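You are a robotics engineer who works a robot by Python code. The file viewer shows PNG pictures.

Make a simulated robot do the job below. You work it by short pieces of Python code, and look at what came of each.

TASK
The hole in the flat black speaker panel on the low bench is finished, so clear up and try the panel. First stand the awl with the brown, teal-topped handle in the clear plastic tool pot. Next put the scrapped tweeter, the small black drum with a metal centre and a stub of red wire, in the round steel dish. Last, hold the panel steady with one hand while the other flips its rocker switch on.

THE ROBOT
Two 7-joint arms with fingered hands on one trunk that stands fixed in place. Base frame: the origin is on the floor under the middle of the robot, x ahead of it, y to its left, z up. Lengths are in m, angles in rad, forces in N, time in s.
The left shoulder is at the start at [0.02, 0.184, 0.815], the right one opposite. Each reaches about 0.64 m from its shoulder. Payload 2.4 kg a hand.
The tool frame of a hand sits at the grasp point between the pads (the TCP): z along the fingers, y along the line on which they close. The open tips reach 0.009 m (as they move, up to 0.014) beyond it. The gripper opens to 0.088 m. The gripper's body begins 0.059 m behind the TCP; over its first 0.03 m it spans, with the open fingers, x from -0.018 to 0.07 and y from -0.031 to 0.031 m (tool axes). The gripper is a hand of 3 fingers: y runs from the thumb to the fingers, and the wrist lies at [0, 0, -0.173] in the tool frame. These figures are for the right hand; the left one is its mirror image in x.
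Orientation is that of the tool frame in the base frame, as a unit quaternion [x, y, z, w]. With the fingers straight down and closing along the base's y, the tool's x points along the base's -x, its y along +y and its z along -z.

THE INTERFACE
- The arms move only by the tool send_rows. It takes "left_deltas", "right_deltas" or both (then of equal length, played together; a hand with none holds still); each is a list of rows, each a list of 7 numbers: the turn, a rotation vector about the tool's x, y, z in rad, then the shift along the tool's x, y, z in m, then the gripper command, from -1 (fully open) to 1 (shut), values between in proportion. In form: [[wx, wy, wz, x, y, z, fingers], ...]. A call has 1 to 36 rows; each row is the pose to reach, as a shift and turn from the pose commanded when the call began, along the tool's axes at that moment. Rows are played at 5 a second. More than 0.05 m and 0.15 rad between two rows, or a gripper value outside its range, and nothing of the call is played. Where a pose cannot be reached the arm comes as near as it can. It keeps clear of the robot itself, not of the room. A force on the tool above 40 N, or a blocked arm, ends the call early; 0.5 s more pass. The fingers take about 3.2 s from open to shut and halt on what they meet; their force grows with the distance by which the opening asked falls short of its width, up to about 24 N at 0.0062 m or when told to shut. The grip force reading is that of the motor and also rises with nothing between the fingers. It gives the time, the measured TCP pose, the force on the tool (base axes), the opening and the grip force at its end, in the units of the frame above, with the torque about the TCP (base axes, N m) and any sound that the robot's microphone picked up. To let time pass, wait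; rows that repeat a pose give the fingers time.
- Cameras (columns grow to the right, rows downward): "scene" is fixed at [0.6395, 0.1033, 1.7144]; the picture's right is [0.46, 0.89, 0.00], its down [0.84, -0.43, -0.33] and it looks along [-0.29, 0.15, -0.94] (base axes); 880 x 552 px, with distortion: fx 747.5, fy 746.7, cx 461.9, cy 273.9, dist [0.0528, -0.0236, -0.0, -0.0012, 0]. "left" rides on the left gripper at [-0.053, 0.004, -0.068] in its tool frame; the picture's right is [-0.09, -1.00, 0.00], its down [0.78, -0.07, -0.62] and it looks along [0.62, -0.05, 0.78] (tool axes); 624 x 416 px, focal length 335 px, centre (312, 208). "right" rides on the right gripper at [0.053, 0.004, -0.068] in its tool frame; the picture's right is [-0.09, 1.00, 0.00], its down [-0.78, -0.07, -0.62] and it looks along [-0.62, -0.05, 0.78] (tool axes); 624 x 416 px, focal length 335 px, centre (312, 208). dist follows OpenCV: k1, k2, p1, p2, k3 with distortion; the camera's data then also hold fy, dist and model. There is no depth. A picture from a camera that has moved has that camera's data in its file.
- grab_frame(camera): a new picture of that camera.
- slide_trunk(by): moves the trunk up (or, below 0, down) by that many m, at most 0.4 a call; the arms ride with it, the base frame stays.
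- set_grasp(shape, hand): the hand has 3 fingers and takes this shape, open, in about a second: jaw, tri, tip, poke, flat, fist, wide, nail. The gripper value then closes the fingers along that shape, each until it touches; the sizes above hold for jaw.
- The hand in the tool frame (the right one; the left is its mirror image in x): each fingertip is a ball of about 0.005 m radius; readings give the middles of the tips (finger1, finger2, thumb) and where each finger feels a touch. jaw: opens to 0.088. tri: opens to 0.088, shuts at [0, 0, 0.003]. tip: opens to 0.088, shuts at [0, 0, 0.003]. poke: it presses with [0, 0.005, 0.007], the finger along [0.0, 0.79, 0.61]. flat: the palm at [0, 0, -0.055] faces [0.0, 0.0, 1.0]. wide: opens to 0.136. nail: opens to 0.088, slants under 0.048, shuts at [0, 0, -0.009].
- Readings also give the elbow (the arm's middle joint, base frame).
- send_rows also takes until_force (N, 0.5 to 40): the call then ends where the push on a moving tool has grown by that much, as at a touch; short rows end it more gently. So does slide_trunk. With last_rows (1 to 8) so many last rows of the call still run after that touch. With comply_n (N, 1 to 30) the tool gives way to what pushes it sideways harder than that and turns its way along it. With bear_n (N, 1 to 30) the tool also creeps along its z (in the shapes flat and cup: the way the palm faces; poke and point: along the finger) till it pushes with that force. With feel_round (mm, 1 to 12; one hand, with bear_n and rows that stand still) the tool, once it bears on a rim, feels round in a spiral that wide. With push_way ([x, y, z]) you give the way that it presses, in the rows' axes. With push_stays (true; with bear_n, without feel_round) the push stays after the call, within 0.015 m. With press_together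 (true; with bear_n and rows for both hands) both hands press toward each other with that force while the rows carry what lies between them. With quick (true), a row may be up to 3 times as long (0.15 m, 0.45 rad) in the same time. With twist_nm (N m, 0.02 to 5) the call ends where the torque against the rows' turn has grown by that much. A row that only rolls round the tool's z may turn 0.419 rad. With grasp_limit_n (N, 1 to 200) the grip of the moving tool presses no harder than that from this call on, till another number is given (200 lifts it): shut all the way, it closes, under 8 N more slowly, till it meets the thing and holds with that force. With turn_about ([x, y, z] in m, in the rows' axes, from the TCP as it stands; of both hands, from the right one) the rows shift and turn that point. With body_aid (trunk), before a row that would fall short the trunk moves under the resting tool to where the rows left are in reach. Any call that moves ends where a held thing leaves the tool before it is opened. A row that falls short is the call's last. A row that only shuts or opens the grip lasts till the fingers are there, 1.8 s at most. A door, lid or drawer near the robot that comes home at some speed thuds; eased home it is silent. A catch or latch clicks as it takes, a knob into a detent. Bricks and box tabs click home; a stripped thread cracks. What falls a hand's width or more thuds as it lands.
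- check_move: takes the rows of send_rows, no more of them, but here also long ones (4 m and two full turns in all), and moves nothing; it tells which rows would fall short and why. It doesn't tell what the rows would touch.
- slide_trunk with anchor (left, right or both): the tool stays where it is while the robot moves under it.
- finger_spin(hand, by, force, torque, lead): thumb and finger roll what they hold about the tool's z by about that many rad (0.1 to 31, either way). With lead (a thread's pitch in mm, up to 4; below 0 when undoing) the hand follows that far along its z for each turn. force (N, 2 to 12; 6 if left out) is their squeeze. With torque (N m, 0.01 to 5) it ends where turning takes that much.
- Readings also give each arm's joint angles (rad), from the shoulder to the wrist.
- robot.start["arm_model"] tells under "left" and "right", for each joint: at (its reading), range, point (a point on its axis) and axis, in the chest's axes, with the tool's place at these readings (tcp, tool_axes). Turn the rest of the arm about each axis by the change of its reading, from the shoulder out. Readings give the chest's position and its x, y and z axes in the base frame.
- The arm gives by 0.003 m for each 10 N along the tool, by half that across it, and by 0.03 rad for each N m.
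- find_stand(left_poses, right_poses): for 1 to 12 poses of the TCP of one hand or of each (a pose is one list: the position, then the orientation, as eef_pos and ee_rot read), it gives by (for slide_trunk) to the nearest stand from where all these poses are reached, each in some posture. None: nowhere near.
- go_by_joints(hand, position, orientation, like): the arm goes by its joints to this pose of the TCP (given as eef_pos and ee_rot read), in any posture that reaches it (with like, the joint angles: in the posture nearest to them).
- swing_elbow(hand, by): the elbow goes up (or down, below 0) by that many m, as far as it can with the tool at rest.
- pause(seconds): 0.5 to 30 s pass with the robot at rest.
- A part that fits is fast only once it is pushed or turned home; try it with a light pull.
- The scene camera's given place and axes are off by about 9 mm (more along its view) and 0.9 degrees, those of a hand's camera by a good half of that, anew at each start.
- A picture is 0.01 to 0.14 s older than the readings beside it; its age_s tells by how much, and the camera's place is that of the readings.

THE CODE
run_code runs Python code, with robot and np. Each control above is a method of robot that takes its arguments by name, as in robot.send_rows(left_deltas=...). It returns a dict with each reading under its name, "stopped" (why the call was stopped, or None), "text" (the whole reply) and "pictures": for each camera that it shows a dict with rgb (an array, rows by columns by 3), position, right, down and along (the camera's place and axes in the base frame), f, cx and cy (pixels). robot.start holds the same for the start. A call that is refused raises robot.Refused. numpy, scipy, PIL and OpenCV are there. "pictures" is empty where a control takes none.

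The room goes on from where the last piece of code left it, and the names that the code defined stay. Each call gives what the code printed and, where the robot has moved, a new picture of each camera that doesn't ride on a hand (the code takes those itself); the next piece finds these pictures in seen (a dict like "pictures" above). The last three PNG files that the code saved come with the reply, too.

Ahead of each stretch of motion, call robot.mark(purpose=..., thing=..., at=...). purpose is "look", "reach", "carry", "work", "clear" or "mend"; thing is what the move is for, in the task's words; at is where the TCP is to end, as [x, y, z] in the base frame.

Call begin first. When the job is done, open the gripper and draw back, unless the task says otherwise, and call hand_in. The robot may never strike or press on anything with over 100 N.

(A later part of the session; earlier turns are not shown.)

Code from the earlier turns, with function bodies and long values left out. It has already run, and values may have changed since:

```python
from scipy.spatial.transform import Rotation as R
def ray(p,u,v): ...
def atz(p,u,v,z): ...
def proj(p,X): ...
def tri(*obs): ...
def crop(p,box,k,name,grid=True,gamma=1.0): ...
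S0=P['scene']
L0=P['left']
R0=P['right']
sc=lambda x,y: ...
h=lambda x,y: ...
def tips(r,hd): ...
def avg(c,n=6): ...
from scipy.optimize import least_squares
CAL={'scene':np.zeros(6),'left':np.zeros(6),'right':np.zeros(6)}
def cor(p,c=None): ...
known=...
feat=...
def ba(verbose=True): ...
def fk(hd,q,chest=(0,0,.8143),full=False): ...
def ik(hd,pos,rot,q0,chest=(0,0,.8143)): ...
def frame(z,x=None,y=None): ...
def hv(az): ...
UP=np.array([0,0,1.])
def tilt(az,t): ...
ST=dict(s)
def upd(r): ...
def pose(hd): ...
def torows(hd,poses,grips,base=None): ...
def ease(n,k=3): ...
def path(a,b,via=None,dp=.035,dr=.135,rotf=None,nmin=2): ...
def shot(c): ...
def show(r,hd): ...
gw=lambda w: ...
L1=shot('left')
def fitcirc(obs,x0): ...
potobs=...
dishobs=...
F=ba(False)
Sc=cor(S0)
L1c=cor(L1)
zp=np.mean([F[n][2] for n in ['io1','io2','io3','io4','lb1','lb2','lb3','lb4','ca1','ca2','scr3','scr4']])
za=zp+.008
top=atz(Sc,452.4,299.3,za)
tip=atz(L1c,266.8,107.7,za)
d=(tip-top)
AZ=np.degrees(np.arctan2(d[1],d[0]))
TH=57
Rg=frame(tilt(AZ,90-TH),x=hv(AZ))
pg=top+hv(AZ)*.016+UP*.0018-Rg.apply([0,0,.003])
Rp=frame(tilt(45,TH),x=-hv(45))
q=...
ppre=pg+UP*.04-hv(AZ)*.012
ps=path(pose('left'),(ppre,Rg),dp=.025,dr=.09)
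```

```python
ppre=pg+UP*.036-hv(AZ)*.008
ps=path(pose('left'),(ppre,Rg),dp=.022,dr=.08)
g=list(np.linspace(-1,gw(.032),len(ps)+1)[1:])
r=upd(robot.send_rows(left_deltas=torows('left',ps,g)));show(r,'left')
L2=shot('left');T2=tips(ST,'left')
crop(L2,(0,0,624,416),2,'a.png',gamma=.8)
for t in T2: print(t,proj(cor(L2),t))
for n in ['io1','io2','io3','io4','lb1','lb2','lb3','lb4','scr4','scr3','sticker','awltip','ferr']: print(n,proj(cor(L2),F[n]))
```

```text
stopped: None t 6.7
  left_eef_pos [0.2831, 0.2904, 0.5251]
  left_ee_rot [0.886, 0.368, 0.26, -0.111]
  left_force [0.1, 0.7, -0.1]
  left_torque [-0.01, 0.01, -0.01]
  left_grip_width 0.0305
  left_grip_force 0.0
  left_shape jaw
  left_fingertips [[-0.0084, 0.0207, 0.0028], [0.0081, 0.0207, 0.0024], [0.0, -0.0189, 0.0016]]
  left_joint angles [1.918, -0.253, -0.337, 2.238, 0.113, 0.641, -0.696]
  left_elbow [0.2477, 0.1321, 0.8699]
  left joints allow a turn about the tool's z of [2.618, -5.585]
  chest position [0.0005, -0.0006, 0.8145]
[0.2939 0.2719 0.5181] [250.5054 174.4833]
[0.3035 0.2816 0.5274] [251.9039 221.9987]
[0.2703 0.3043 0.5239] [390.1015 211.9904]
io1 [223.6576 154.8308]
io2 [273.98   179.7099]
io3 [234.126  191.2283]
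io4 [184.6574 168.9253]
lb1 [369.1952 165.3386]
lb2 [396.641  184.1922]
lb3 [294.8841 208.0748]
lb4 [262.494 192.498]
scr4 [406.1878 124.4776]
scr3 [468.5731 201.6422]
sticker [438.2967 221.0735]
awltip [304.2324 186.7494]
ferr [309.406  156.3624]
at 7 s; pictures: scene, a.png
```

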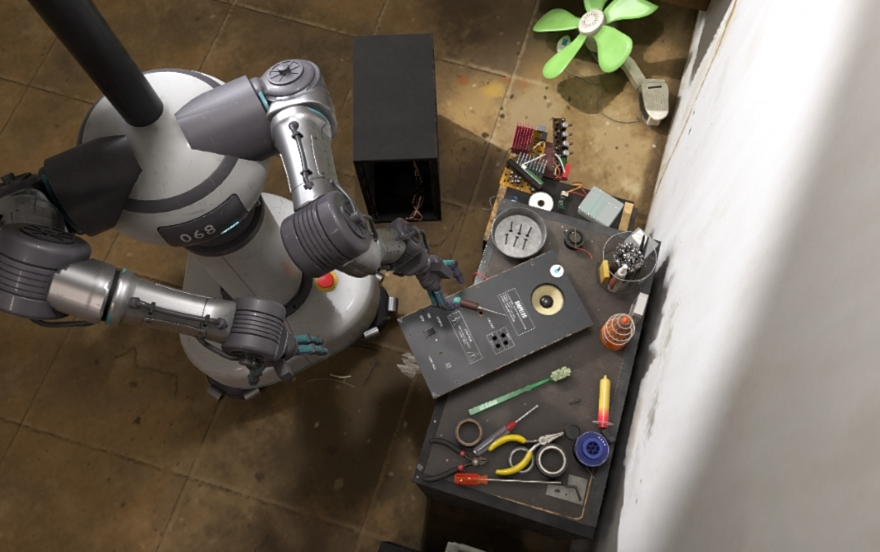

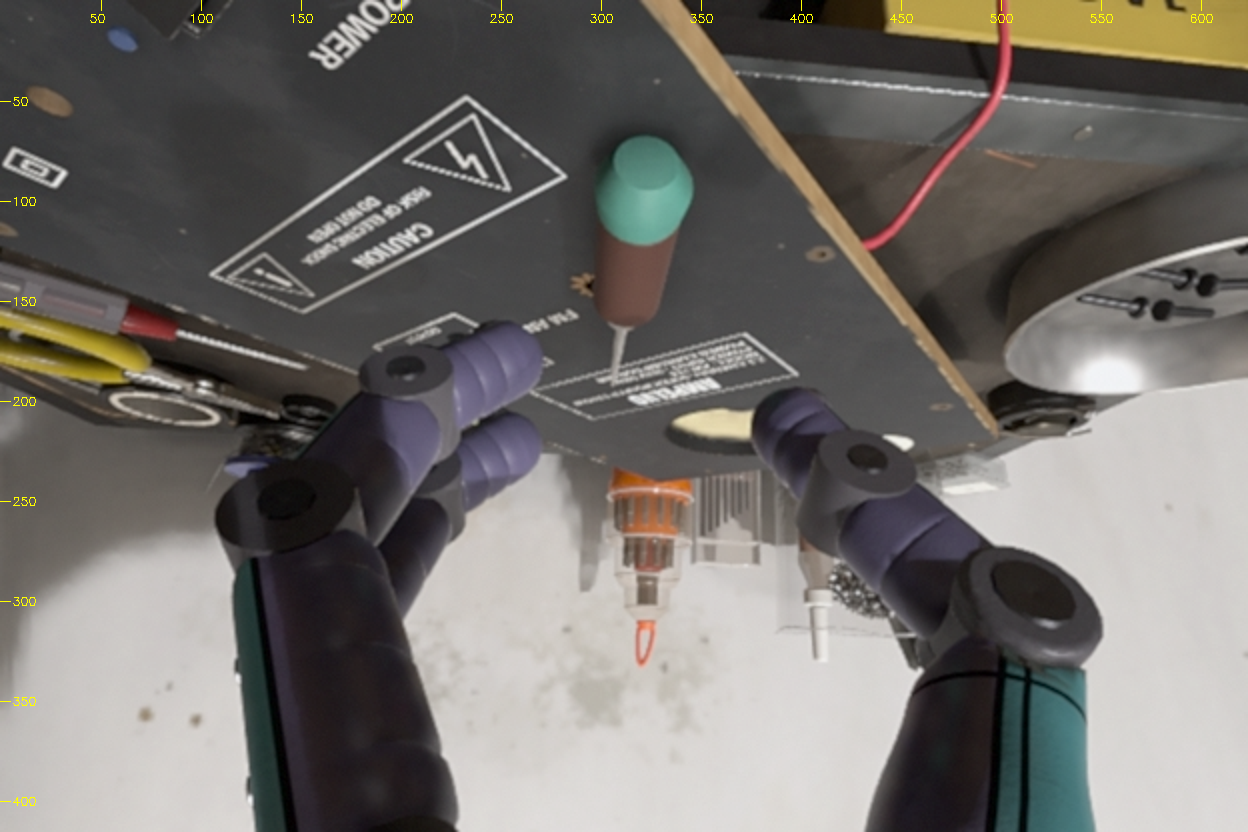

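```python
crop(L2,(210,40,430,245),6,'a.png',gamma=.7)
crop(L2,(0,0,220,170),6,'b.png',gamma=.7)
```

```text
at 7 s; pictures: a.png, b.png
```

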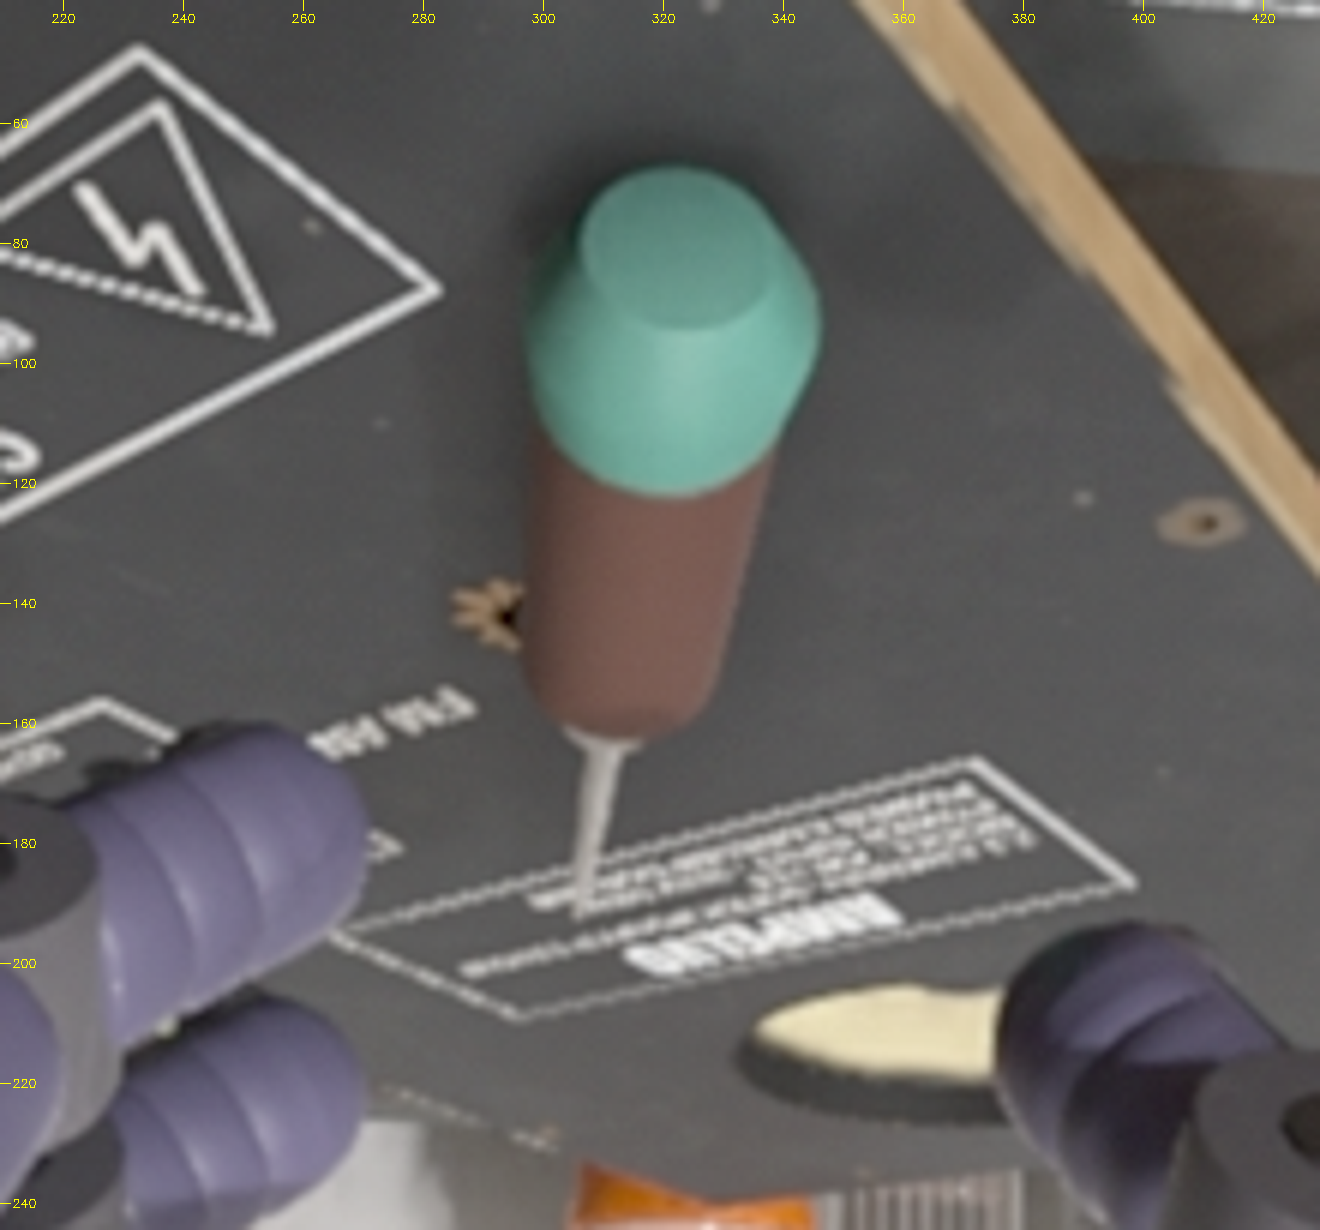

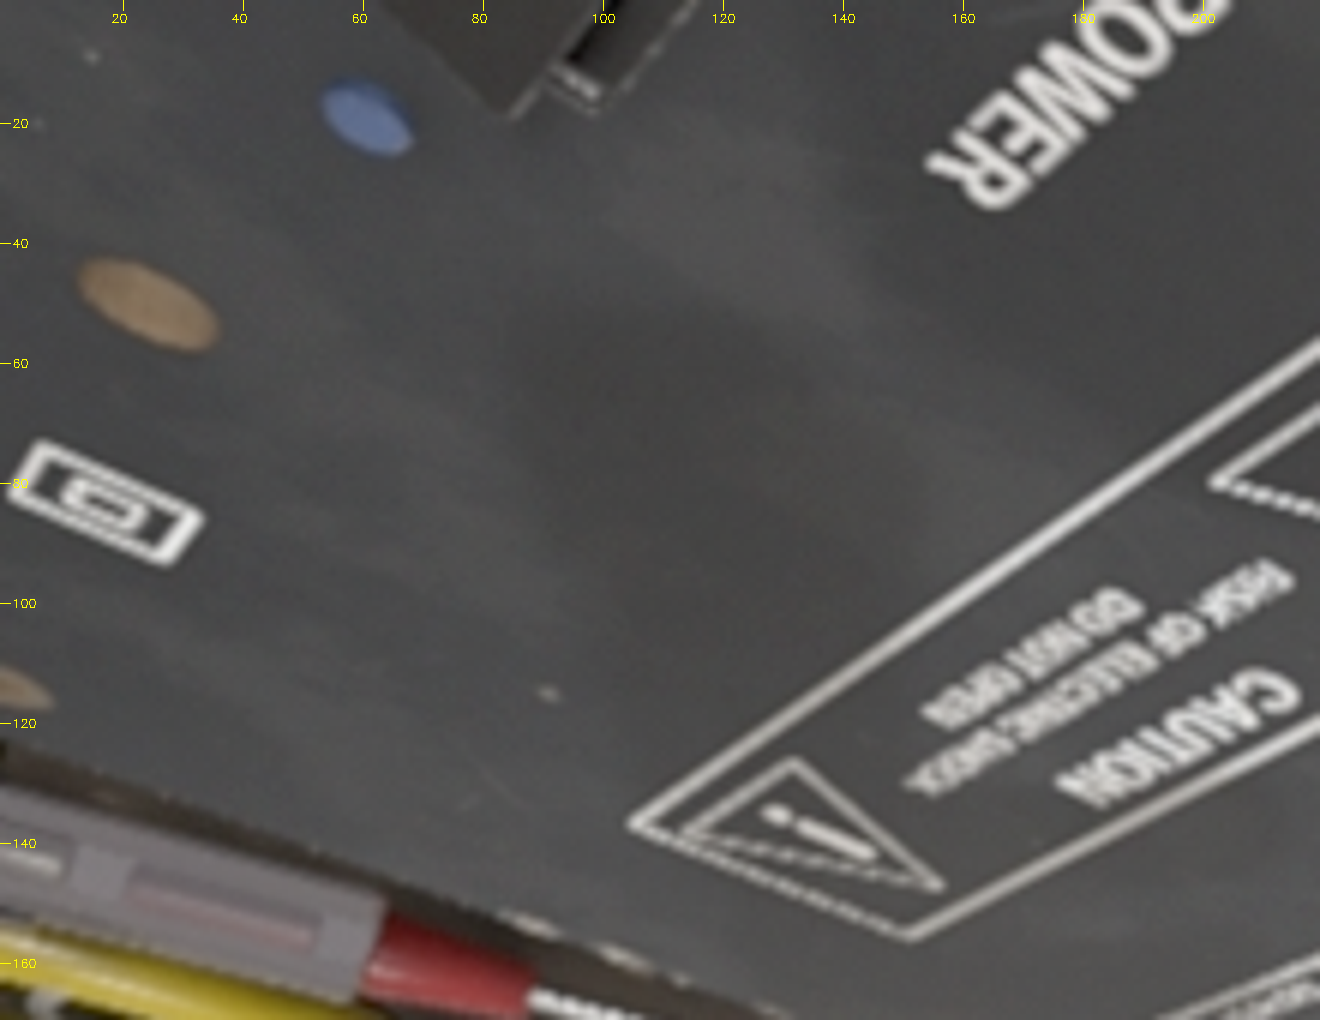

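```python
def add(p,d):
    for n,uv in d.items(): feat.setdefault(n,[]).append((p,*uv))
add(L2,dict(io1=(226.3,156.7),io2=(276,180.8),lb1=(372,166.4),lb2=(398.3,186.7),lb3=(296,209),scr4=(409.9,126.5),scr3=h(941,407),awltip=(306.3,192),ca1=(104.8,136.6),ca2=(151,155.6),sq=(17,83.3),hole=(24.2,50.3),led=(60.7,19.7),glue=h(821,659),ca3=(232.7,47.7),ca4=(282.3,87.7),awltop=(322.3,81)))
add(S0,dict(ca3=(446.9,315.5),ca4=(458.2,310.5),awltop=(452.4,299.3)))
known+=[(L2,253,178,T2[0],2.5),(L2,253.5,222.5,T2[1],2.5),(L2,393,213,T2[2],2.5)]
F=ba(False);print(CAL);Sc=cor(S0)
for n in ['io1','io2','lb1','lb2','lb3','ca1','ca2','ca3','ca4','scr3','scr4','sq','hole','led','awltip','awltop','ferr','glue','dot1','dot3']: print(n,F[n],[round(float(np.linalg.norm(proj(cor(p),F[n])-[u,v])),1) for p,u,v in feat[n]])
d=F['awltip']-F['awltop'];print(np.linalg.norm(d),np.degrees(np.arctan2(d[1],d[0])))
potobs+=[(L2,*h(778,629))]
print(fitcirc(potobs[:-1],[.365,.584,.52,.045])[0])
```

```text
{'scene': array([ 0.0125,  0.0005,  0.0099,  0.0114, -0.0021,  0.0076]), 'left': array([-0.0049, -0.0021, -0.0014, -0.0036, -0.0031, -0.0071]), 'right': array([ 0.0012,  0.0017,  0.0001,  0.0003, -0.0005, -0.005 ])}
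io1 [0.3623 0.3055 0.4772] [0.1, 0.6, 0.5]
io2 [0.3636 0.3414 0.4776] [0.2, 0.6, 0.4]
lb1 [0.3085 0.357  0.4777] [0.3, 0.8, 0.6]
lb2 [0.3103 0.3897 0.4775] [0.2, 0.7, 0.3]
lb3 [0.389  0.3856 0.478 ] [0.1, 0.4, 0.2]
ca1 [0.3925 0.2593 0.4768] [0.4, 0.1, 0.7, 0.1]
ca2 [0.3941 0.2815 0.4767] [0.0, 0.3, 0.6, 0.5]
ca3 [0.2999 0.2635 0.4773] [0.1, 0.2]
ca4 [0.3009 0.2852 0.4776] [0.4, 0.5]
scr3 [0.2854 0.4396 0.4781] [0.0, 0.7, 0.5]
scr4 [0.2773 0.3349 0.4771] [0.2, 1.0, 0.6]
sq [0.3771 0.2248 0.4767] [0.1, 0.0, 0.1]
hole [0.3535 0.2229 0.4771] [0.3, 0.6, 0.1]
led [0.3289 0.227  0.4779] [0.2, 0.1, 0.1]
awltip [0.3493 0.3522 0.484 ] [0.6, 1.6, 0.7]
awltop [0.2812 0.2837 0.4857] [0.1, 0.1]
ferr [0.3155 0.3183 0.488 ] [0.0, 0.1]
glue [0.3834 0.5502 0.5583] [0.1, 0.3, 0.6]
dot1 [0.239  0.5319 0.4455] [0.2, 0.4, 0.2]
dot3 [0.4058 0.5078 0.4446] [0.2, 0.4]
0.09655914947720969 45.20858762155663
[0.3694 0.5717 0.5453 0.0445]
at 7 s; pictures: none, as the robot has not moved
```

```python
AZ=45.1
pg=F['awltop']+hv(AZ)*.0165;pg[2]=.4898
pg-=Rg.apply([0,.0005,0])
ps=path(pose('left'),(pg,Rg),dp=.012)
r=upd(robot.send_rows(left_deltas=torows('left',ps,gw(.032)),until_force=2.0));show(r,'left')
print(pg,tips(ST,'left'))
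if r['stopped'] is None or pose('left')[0][2]<.4915:
    r=upd(robot.send_rows(left_deltas=[[0,0,0,0,0,0,1]],grasp_limit_n=10));show(r,'left')
L3=shot('left');crop(L3,(0,0,624,416),2,'a.png',gamma=.8)
print(r['text'])
```

```text
stopped: None t 8.8
  left_eef_pos [0.2945, 0.2953, 0.4883]
  left_ee_rot [0.886, 0.367, 0.26, -0.109]
  left_force [0.7, 0.5, 0.7]
  left_torque [0.01, -0.03, 0.01]
  left_grip_width 0.0324
  left_grip_force 0.1
  left_shape jaw
  left_fingertips [[-0.0084, 0.0207, 0.0028], [0.0081, 0.0207, 0.0024], [0.0004, -0.0221, 0.003]]
  left_joint angles [1.778, -0.19, -0.328, 2.077, 0.171, 0.641, -0.763]
  left_elbow [0.2545, 0.1426, 0.8388]
  left joints allow a turn about the tool's z of [2.618, -5.585]
  chest position [0.0005, -0.0007, 0.8143]
[0.2925 0.2958 0.4898] [array([0.3052, 0.2768, 0.4814]), array([0.3149, 0.2864, 0.4906]), array([0.2802, 0.3123, 0.486 ])]
stopped: None t 10.8
  left_eef_pos [0.2945, 0.2952, 0.4885]
  left_ee_rot [0.887, 0.366, 0.261, -0.109]
  left_force [0.6, -0.2, 0.6]
  left_mean force [-0.18, -0.18, 0.37]
  left_torque [-0.01, 0.01, -0.03]
  left_grip_width 0.0072
  left_grip_force 7.0
  left_shape jaw
  left_fingertips [[-0.0078, 0.0113, 0.0043], [0.0083, 0.0078, 0.0022], [0.0001, -0.0084, 0.0025]]
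  left_touch [[-0.0076, 0.008, 0.0044], [0.0051, 0.0065, 0.0074], [-0.0004, -0.0059, 0.0041]]
  left_joint angles [1.78, -0.19, -0.328, 2.079, 0.171, 0.641, -0.763]
  left_elbow [0.2568, 0.1492, 0.8404]
  left joints allow a turn about the tool's z of [2.618, -5.585]
  chest position [0.0005, -0.0007, 0.8143]
time_s: 10.8
left_eef_pos: [0.2945, 0.2952, 0.4885]
left_ee_rot: [0.887, 0.366, 0.261, -0.109]
left_force: [0.6, -0.2, 0.6]
left_mean force: [-0.18, -0.18, 0.37]
left_torque: [-0.01, 0.01, -0.03]
left_grip_width: 0.0072
left_grip_force: 7.0
left_shape: jaw
left_fingertips: [[-0.0078, 0.0113, 0.0043], [0.0083, 0.0078, 0.0022], [0.0001, -0.0084, 0.0025]]
left_touch: [[-0.0076, 0.008, 0.0044], [0.0051, 0.0065, 0.0074], [-0.0004, -0.0059, 0.0041]]
left_joint angles: [1.78, -0.19, -0.328, 2.079, 0.171, 0.641, -0.763]
left_elbow: [0.2568, 0.1492, 0.8404]
right_eef_pos: [0.3256, 0.0142, 0.7186]
right_ee_rot: [-0.001, 1.0, -0.001, 0.0]
right_force: [0.6, -0.9, -0.2]
right_mean force: [-0.16, -0.08, 0.02]
right_torque: [-0.01, -0.01, 0.0]
right_grip_width: 0.0882
right_grip_force: 0.1
right_shape: jaw
right_fingertips: [[0.0081, 0.0482, 0.004], [-0.0079, 0.0487, 0.0036], [0.0005, -0.0497, 0.0027]]
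right_joint angles: [2.391, -0.082, 0.803, 1.501, -0.532, -1.087, -0.62]
right_elbow: [0.1956, -0.1464, 0.9785]
left joints allow a turn about the tool's z of: [2.618, -5.585]
trunk travel left (down, up): [-0.028, 0.802]
chest position: [0.0005, -0.0007, 0.8143]
chest axes: [[1.0, 0.0, -0.0002], [0.0, 1.0, 0.0], [0.0002, 0.0, 1.0]]
at 11 s; pictures: scene, a.png
```

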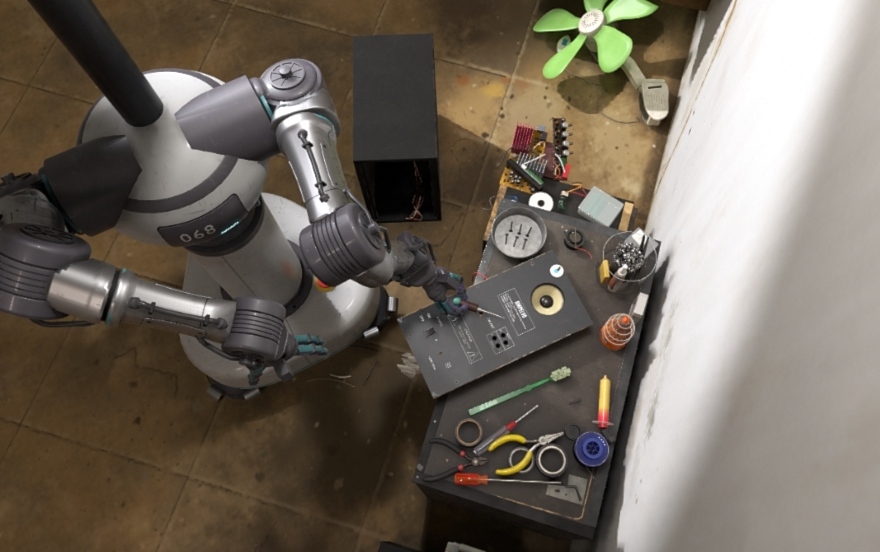

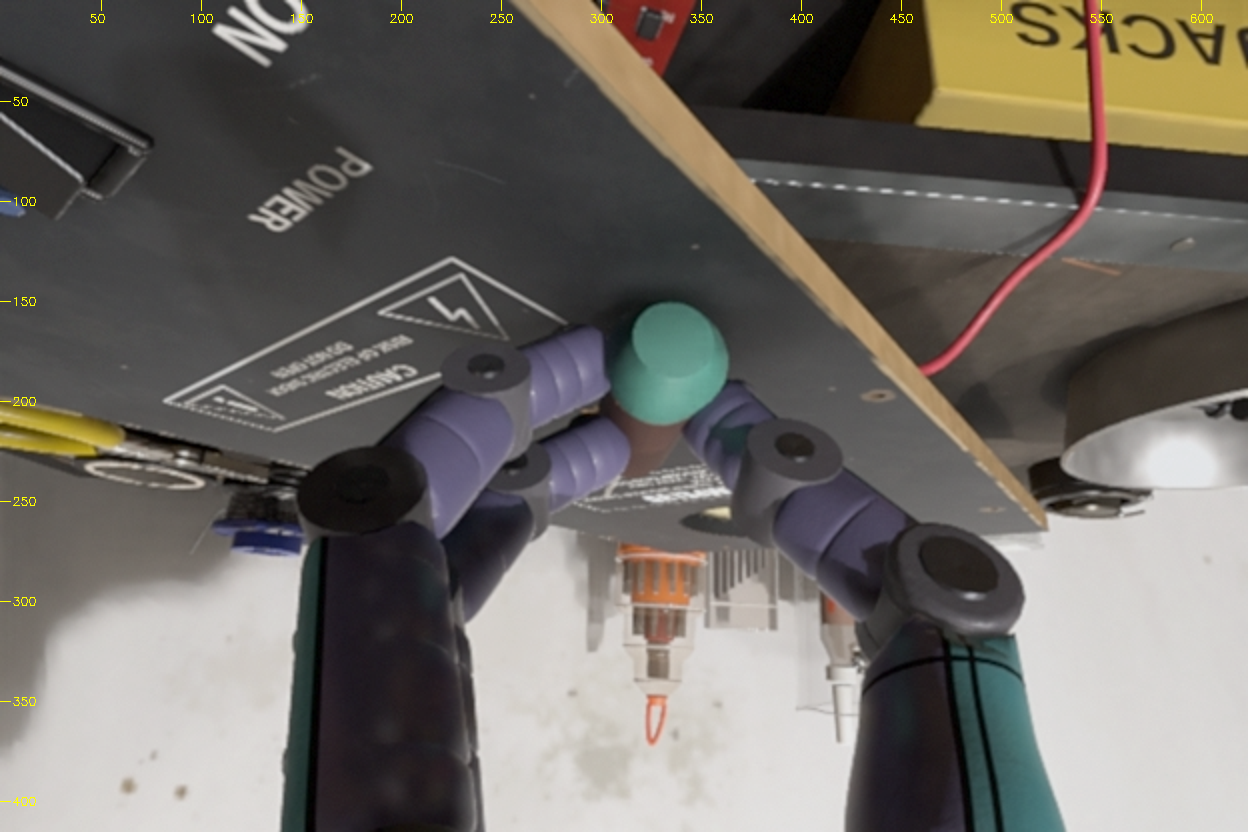

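```python
robot.mark(purpose='carry',thing='awl',at=[.396,.580,.55])
P3=pose('left')
ps=path(P3,(P3[0]+np.array([.002,.004,.05]),P3[1]),dp=.016)
r=upd(robot.send_rows(left_deltas=torows('left',ps,1)));show(r,'left')
L4=shot('left');P4=pose('left');crop(L4,(0,0,624,416),2,'a.png',gamma=.8)
S4=shot('scene');crop(S4,(400,240,540,350),9,'b.png',gamma=.8)
```

```text
stopped: None t 12.4
  left_eef_pos [0.2976, 0.2981, 0.5375]
  left_ee_rot [0.887, 0.366, 0.26, -0.107]
  left_force [-0.2, 0.2, -0.1]
  left_torque [0.0, -0.02, -0.01]
  left_grip_width 0.0058
  left_grip_force 9.7
  left_shape jaw
  left_fingertips [[-0.0078, 0.0113, 0.0043], [0.0081, -0.0003, 0.0002], [-0.0001, -0.0066, 0.0022]]
  left_touch [[-0.0083, 0.007, 0.0022], None, [-0.0012, -0.0041, 0.0024]]
  left_joint angles [1.995, -0.188, -0.34, 2.217, 0.089, 0.579, -0.768]
  left_elbow [0.2453, 0.1484, 0.8889]
  left joints allow a turn about the tool's z of [2.618, -5.585]
  chest position [0.0005, -0.0007, 0.8143]
at 12 s; pictures: scene, a.png, b.png
```

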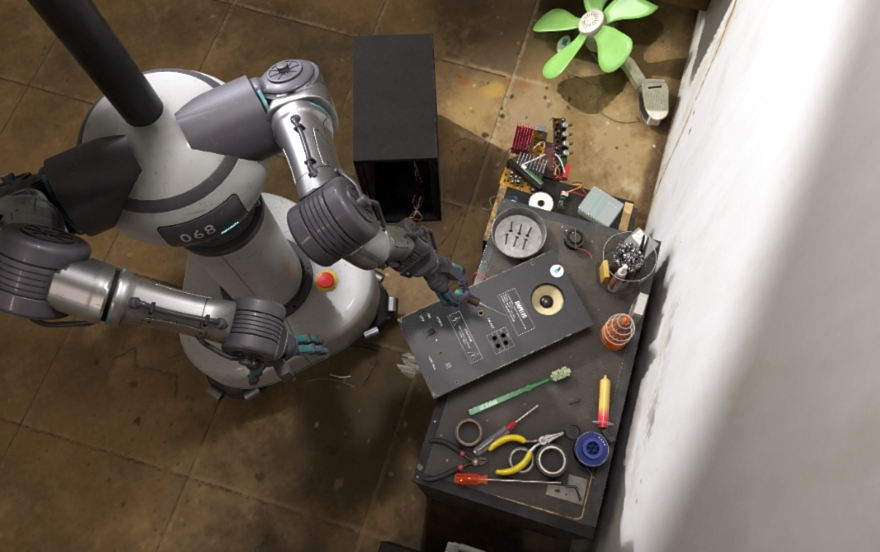

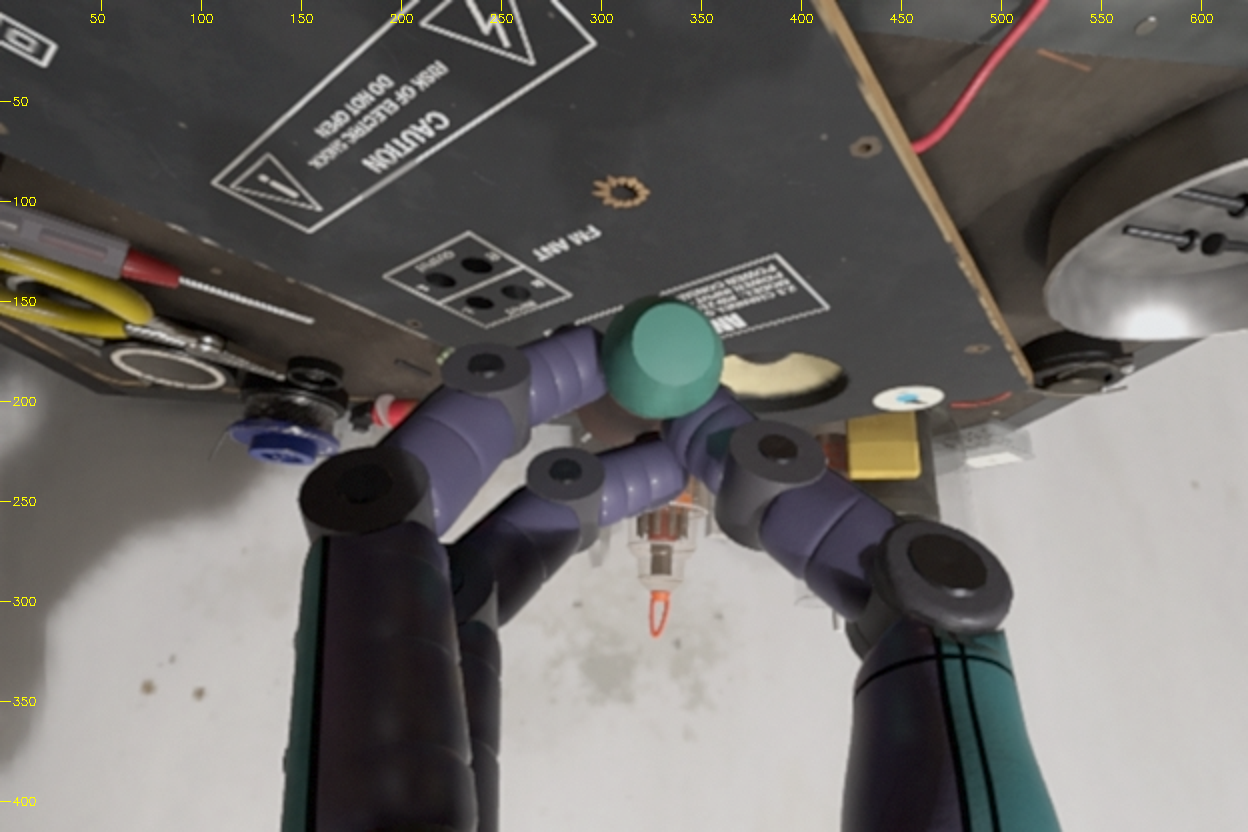

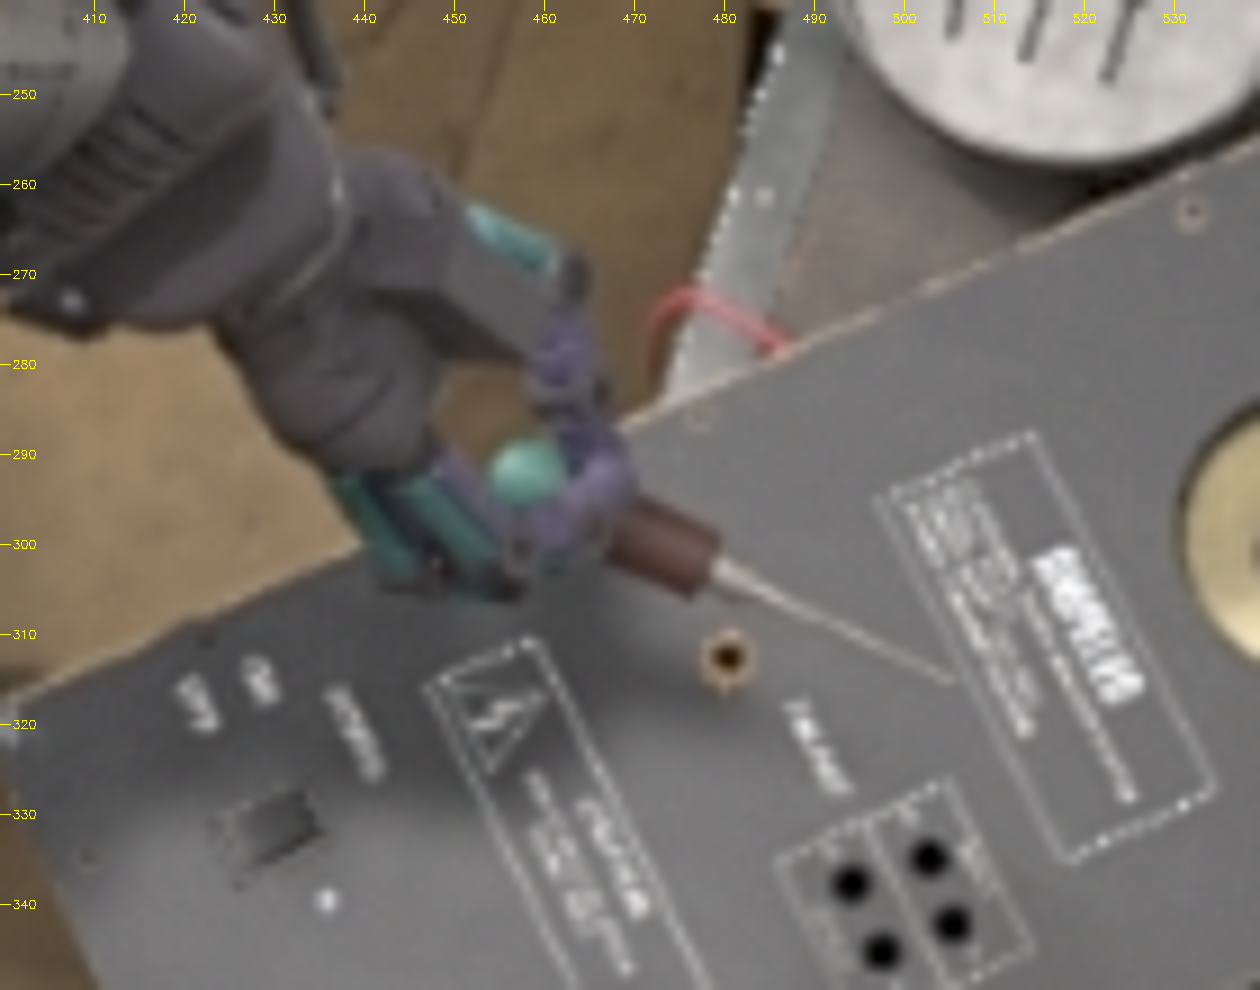

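```python
rr=robot.grab_frame(camera='left');print(rr['text'][:600])
L5=rr['pictures']['left'];L5['cam']='left'
a=np.hstack([L4['rgb'][130:280,250:400],L5['rgb'][130:280,250:400]])
crop(a,(0,0,300,150),5,'a.png',gamma=.6)
S5=shot('scene')
a=np.vstack([S4['rgb'][275:325,440:520],S5['rgb'][275:325,440:520]])
crop(a,(0,0,80,100),12,'b.png',gamma=.7)
top,e=tri((cor(L4),336,171.5),(cor(S4),454.6,290));print(top,e,P4[1].inv().apply(top-P4[0]))
for z in [.51,.52,.525,.53,.535,.54]:
    t=atz(cor(S4),505.7,315.5,z);d=(t-top)/np.linalg.norm(t-top);print(z,t,np.linalg.norm(t-top),proj(cor(L4),top+d*.045),proj(cor(L4),top+d*.007),proj(cor(L4),t),P4[1].inv().apply(d))
```

```text
taken
[0.2846 0.2864 0.5359] [0.0018, 0.0018] [-0.0156 -0.0009 -0.0081]
0.51 [0.3552 0.3459 0.51  ] 0.09596126217146184 [315.3855 191.2004] [336.8634 177.985 ] [301.1834 199.9389] [0.6621 0.0789 0.7452]
0.52 [0.3576 0.344  0.52  ] 0.09437973878860786 [310.5355 203.3889] [335.8092 180.6853] [294.0771 218.1737] [0.7334 0.1126 0.6704]
0.525 [0.3588 0.343  0.525 ] 0.09401626375618355 [308.1306 209.5868] [335.3004 182.0392] [290.4292 227.5343] [0.7664 0.1292 0.6292]
0.53 [0.36   0.3421 0.53  ] 0.09394291898112579 [305.7598 215.8061] [334.8101 183.38  ] [286.7158 237.0631] [0.7972 0.1456 0.5859]
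0.535 [0.3612 0.3411 0.535 ] 0.09416038244331919 [303.4383 222.0094] [334.3428 184.6963] [282.9351 246.7644] [0.8255 0.1614 0.5408]
0.54 [0.3624 0.3402 0.54  ] 0.09466665007385433 [301.1803 228.1596] [333.9022 185.9769] [279.0853 256.643 ] [0.8511 0.1767 0.4944]
at 12 s; pictures: a.png, b.png
```

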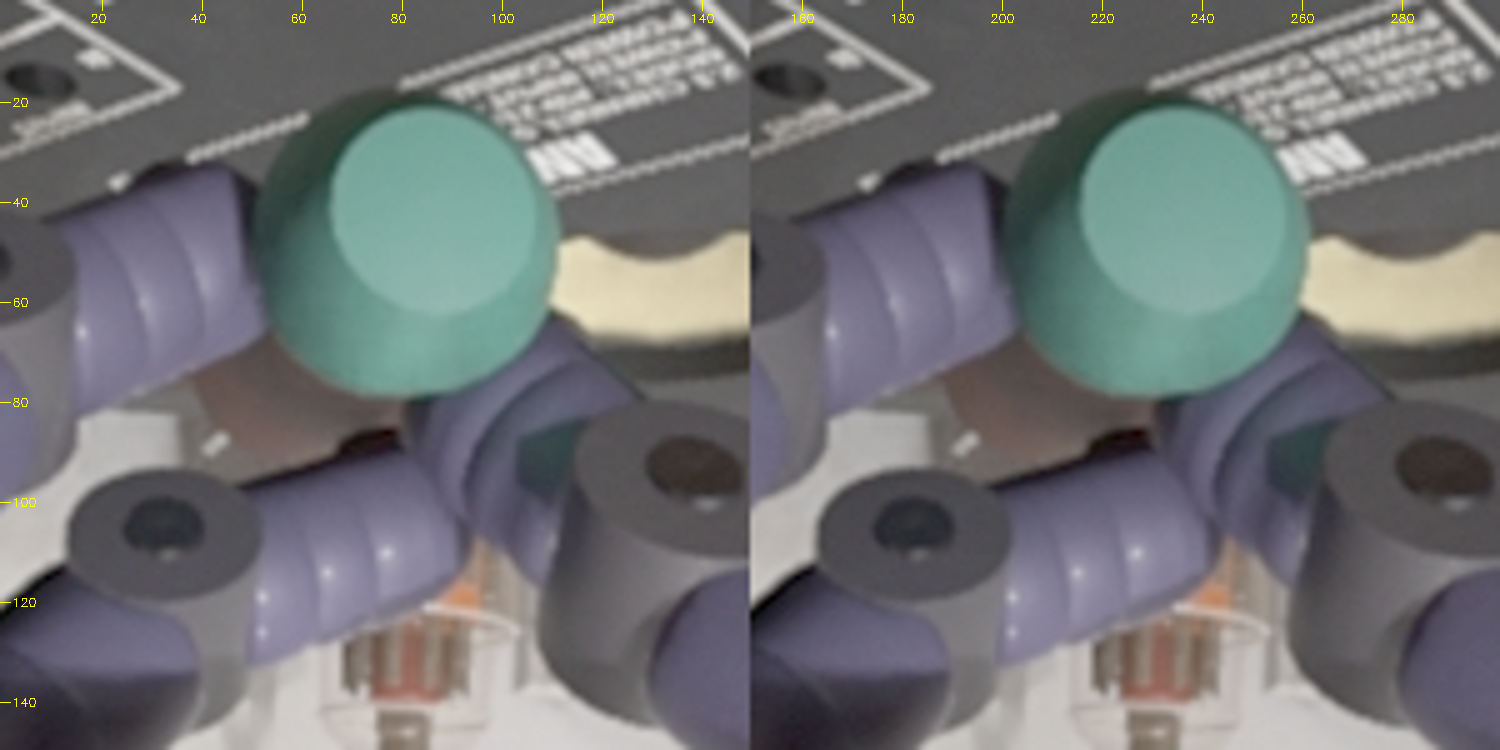

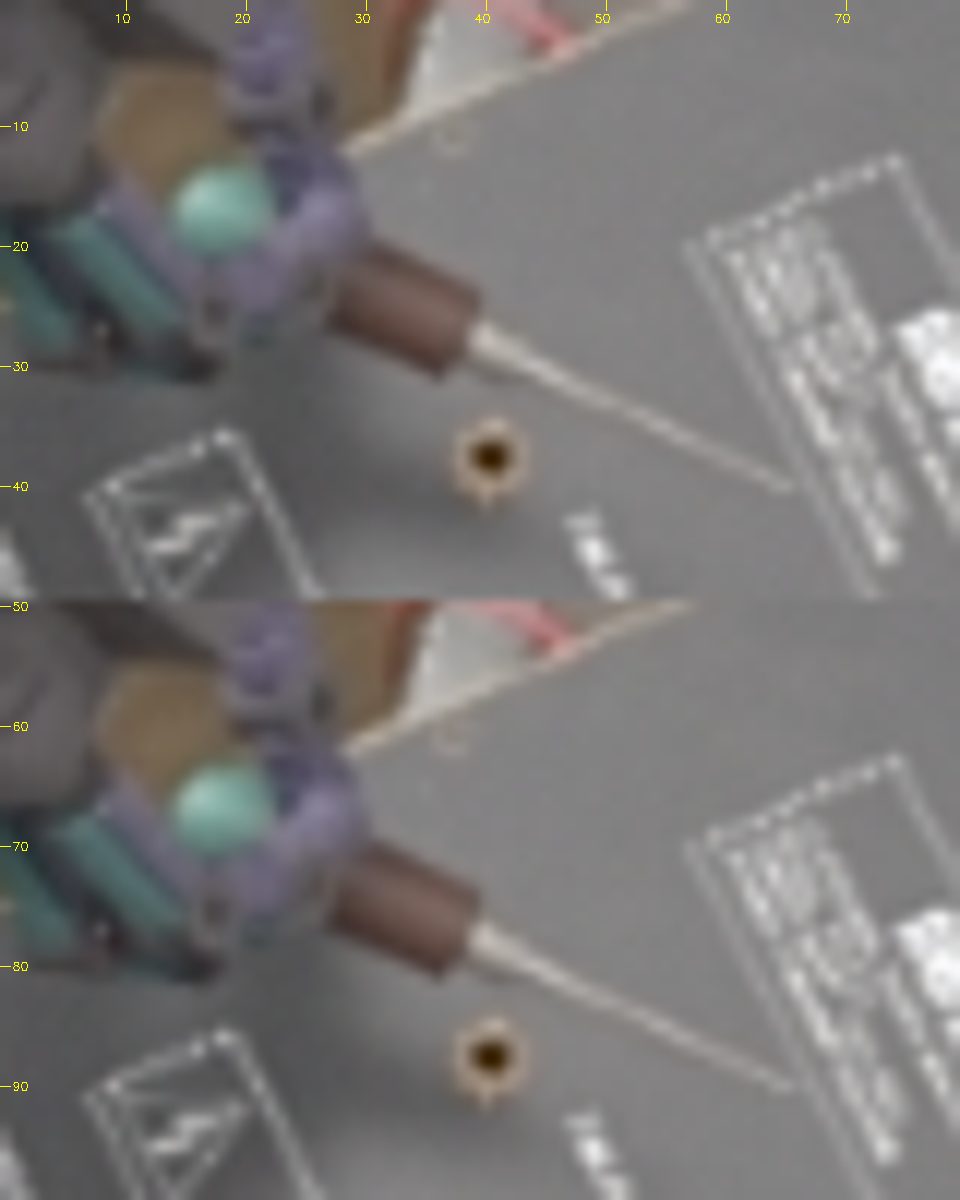

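```python
tipw,e=tri((cor(L4),290.5,220),(cor(S4),505.7,315.5));print(tipw,e)
top_t=P4[1].inv().apply(top-P4[0]);tip_t=P4[1].inv().apply(tipw-P4[0]);d_t=(tip_t-top_t)/np.linalg.norm(tip_t-top_t);print(top_t,tip_t,d_t)
def upright(d_t,az,dw=-UP):
    A=frame(d_t,x=[0,0,1]);B=frame(dw,x=hv(az));return B*A.inv()
Rp=upright(d_t,42);print(Rp.as_matrix())
def rollf(r0,r1,sign):
    z0,z1=r0.apply([0,0,1]),r1.apply([0,0,1]);c=np.cross(z0,z1);sw=c/np.linalg.norm(c)*np.arccos(np.clip(z0@z1,-1,1))
    tw=((R.from_rotvec(sw)*r0).inv()*r1).as_rotvec()[2]
    if sign and np.sign(tw)!=sign: tw+=sign*2*np.pi
    return lambda t:R.from_rotvec(sw*t)*r0*R.from_rotvec([0,0,tw*t])
ph=np.array([.385,.53,.662])
ps=path(pose('left'),(ph,Rp),via=[[.305,.32,.62],[.35,.43,.665]],rotf=rollf(P4[1],Rp,-1),dr=.135)
q=np.array(ST['left_joint angles'])
for p,ro in ps:
    q,e1,e2=ik('left',p,ro,q);print(p,p+ro.apply(tip_t),q,round(e1,4))
print(len(ps),robot.check_move(left_deltas=torows('left',ps,1))['text'])
print(np.array(torows('left',ps,1))[-4:])
```

```text
[0.3584 0.3432 0.5213] [0.0007, 0.0007]
[-0.0156 -0.0009 -0.0081] [0.0543 0.0109 0.0541] [0.7416 0.1245 0.6592]
[[-0.3723 -0.741   0.5588]
 [-0.5581  0.6598  0.5031]
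 [-0.7416 -0.1245 -0.6592]]
[0.2979 0.299  0.5408] [0.3574 0.3461 0.5251] [ 2.0089 -0.1719 -0.3333  2.2202  0.0957  0.5788 -0.7515] 0.0
[0.2987 0.3011 0.5472] [0.3552 0.352  0.5324] [ 2.0414 -0.1462 -0.3239  2.2341  0.1175  0.5794 -0.7172] 0.0
[0.3001 0.305  0.5566] [0.3516 0.361  0.5426] [ 2.0885 -0.1051 -0.3129  2.2509  0.1489  0.5794 -0.6665] 0.0
[0.3018 0.3096 0.5656] [0.3479 0.3703 0.5519] [ 2.1339 -0.0617 -0.3056  2.263   0.1793  0.5782 -0.6169] 0.0
[0.3038 0.315  0.5742] [0.3441 0.3796 0.5602] [ 2.1776 -0.0163 -0.3016  2.2704  0.2087  0.5756 -0.5682] 0.0
[0.3062 0.321  0.5824] [0.3404 0.3889 0.5676] [ 2.2196  0.0306 -0.3005  2.2732  0.2374  0.5719 -0.5205] 0.0
[0.3088 0.3277 0.5903] [0.3367 0.3981 0.574 ] [ 2.2601  0.0784 -0.3019  2.2714  0.2659  0.5669 -0.4736] 0.0
[0.3116 0.3351 0.5977] [0.3332 0.4072 0.5795] [ 2.2989  0.1269 -0.3055  2.265   0.2942  0.5608 -0.4274] 0.0
[0.3147 0.343  0.6048] [0.33   0.416  0.5841] [ 2.336   0.1757 -0.3107  2.2541  0.3226  0.5537 -0.3819] 0.0
[0.318  0.3514 0.6115] [0.3273 0.4246 0.5879] [ 2.3714  0.2245 -0.3171  2.2389  0.3515  0.5457 -0.337 ] 0.0
[0.3215 0.3604 0.6178] [0.3251 0.4328 0.5908] [ 2.4048  0.2733 -0.3242  2.2193  0.3808  0.537  -0.2925] 0.0
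[0.3252 0.3698 0.6237] [0.3235 0.4408 0.5929] [ 2.4362  0.3217 -0.3315  2.1955  0.4109  0.5276 -0.2485] 0.0
[0.329  0.3797 0.6292] [0.3225 0.4485 0.5943] [ 2.4654  0.3698 -0.3385  2.1677  0.4418  0.5178 -0.2047] 0.0
[0.333  0.3899 0.6343] [0.3223 0.4559 0.5951] [ 2.4921  0.4176 -0.3447  2.136   0.4735  0.5077 -0.1613] 0.0
[0.337  0.4005 0.639 ] [0.323  0.4629 0.5953] [ 2.5163  0.465  -0.3498  2.1004  0.5061  0.4974 -0.118 ] 0.0
[0.3412 0.4115 0.6432] [0.3245 0.4698 0.5951] [ 2.5376  0.512  -0.3532  2.0612  0.5396  0.4869 -0.075 ] 0.0
[0.3455 0.4227 0.6471] [0.3269 0.4764 0.5945] [ 2.5559  0.5587 -0.3546  2.0184  0.574   0.4764 -0.0321] 0.0
[0.3499 0.4341 0.6505] [0.3303 0.4828 0.5935] [ 2.5708  0.6051 -0.3536  1.9722  0.6094  0.4658  0.0105] 0.0
[0.3543 0.4458 0.6535] [0.3345 0.4891 0.5924] [ 2.5822  0.6512 -0.3496  1.9227  0.6457  0.4551  0.0529] 0.0
[0.3587 0.4576 0.656 ] [0.3397 0.4953 0.5911] [ 2.5895  0.6969 -0.3422  1.8698  0.683   0.4443  0.0949] 0.0
[0.3632 0.4696 0.6581] [0.3458 0.5015 0.5898] [ 2.5923  0.7422 -0.3308  1.8137  0.7213  0.4332  0.1366] 0.0
[0.3676 0.4816 0.6598] [0.3526 0.5077 0.5884] [ 2.5899  0.7868 -0.3149  1.7544  0.7608  0.4217  0.1779] 0.0
[0.3721 0.4937 0.661 ] [0.3603 0.514  0.5872] [ 2.5816  0.8304 -0.2939  1.6918  0.8017  0.4095  0.2188] 0.0
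[0.3764 0.5059 0.6618] [0.3686 0.5205 0.5862] [ 2.5663  0.8725 -0.2671  1.6258  0.8443  0.3961  0.2594] 0.0
[0.3808 0.518  0.6621] [0.3775 0.5271 0.5853] [ 2.5427  0.9122 -0.2341  1.5564  0.8893  0.3809  0.2998] 0.0
[0.3836 0.526  0.6621] [0.3837 0.5317 0.5849] [ 2.5216  0.9368 -0.2084  1.508   0.9212  0.3693  0.3266] 0.0
[0.385 0.53  0.662] [0.3869 0.5341 0.5847] [ 2.5094  0.9484 -0.1945  1.4831  0.9379  0.363   0.34  ] 0.0
27 every row is in reach
left fingertips at the last pose, as now bent (base frame): [[0.38, 0.544, 0.667], [0.381, 0.525, 0.659], [0.39, 0.527, 0.664]]
[[-0.3902 -0.0257 -2.9838  0.2375 -0.0917  0.0045  1.    ]
 [-0.4209 -0.0556 -3.1101  0.2474 -0.0972  0.0105  1.    ]
 [ 0.4189  0.074   3.0281  0.2539 -0.1009  0.0147  1.    ]
 [ 0.4173  0.0831  2.9846  0.257  -0.1028  0.0168  1.    ]]
at 12 s; pictures: scene
```

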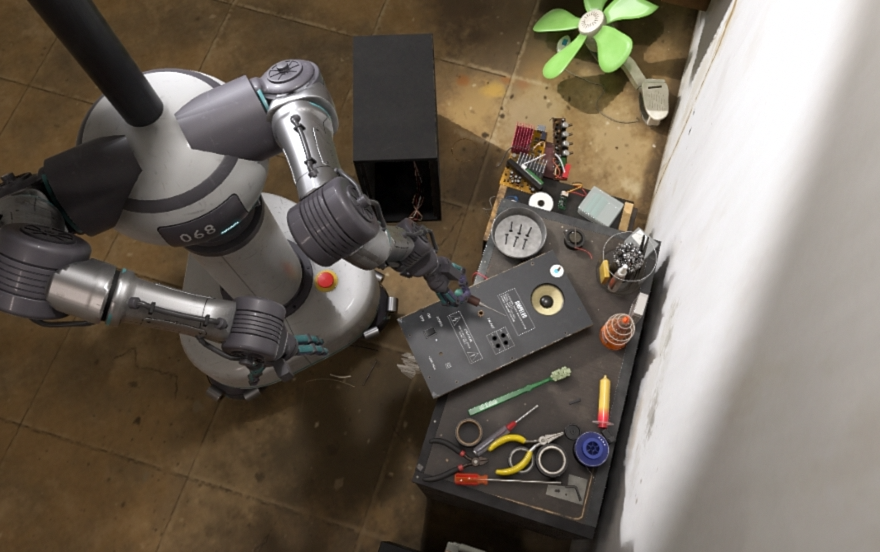

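```python
def unwrap(rows):
    prev=np.zeros(3)
    for rw in rows:
        v=np.array(rw[:3]);n=np.linalg.norm(v)
        if n>1e-6:
            alt=v-v/n*2*np.pi
            if np.linalg.norm(alt-prev)<np.linalg.norm(v-prev): v=alt
        rw[:3]=[float(x) for x in v];prev=v
    return rows
ph=np.array([.385,.528,.657])
ps=path(pose('left'),(ph,Rp),via=[[.305,.32,.605],[.35,.43,.657]],rotf=rollf(P4[1],Rp,-1),dr=.14)
r=upd(robot.send_rows(left_deltas=unwrap(torows('left',ps,1))));show(r,'left')
L6=shot('left');P6=pose('left');crop(L6,(0,0,624,416),2,'a.png',gamma=.8)
S6=shot('scene');crop(S6,(540,190,680,320),9,'b.png',gamma=.8)
crop(L6,(200,60,400,270),6,'c.png',gamma=.7)
```

```text
stopped: None t 18.1
  left_eef_pos [0.3827, 0.5277, 0.6595]
  left_ee_rot [-0.395, 0.819, 0.116, 0.4]
  left_force [-0.1, -0.4, -0.8]
  left_torque [-0.03, 0.01, -0.03]
  left_grip_width 0.0045
  left_grip_force 10.2
  left_shape jaw
  left_fingertips [[-0.0074, 0.0113, 0.0034], [0.0081, -0.0003, 0.0002], [-0.0007, -0.0069, 0.0028]]
  left_touch [[-0.0081, 0.0084, 0.0034], None, [-0.0009, -0.0038, 0.0025]]
  left_joint angles [2.522, 0.981, -0.175, 1.503, 0.887, 0.394, 0.354]
  left_elbow [0.1167, 0.3844, 0.9061]
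  left joints allow a turn about the tool's z of [6.283, -3.142]
  chest position [0.0001, 0.0011, 0.8155]
at 18 s; pictures: scene, a.png, b.png, c.png
```

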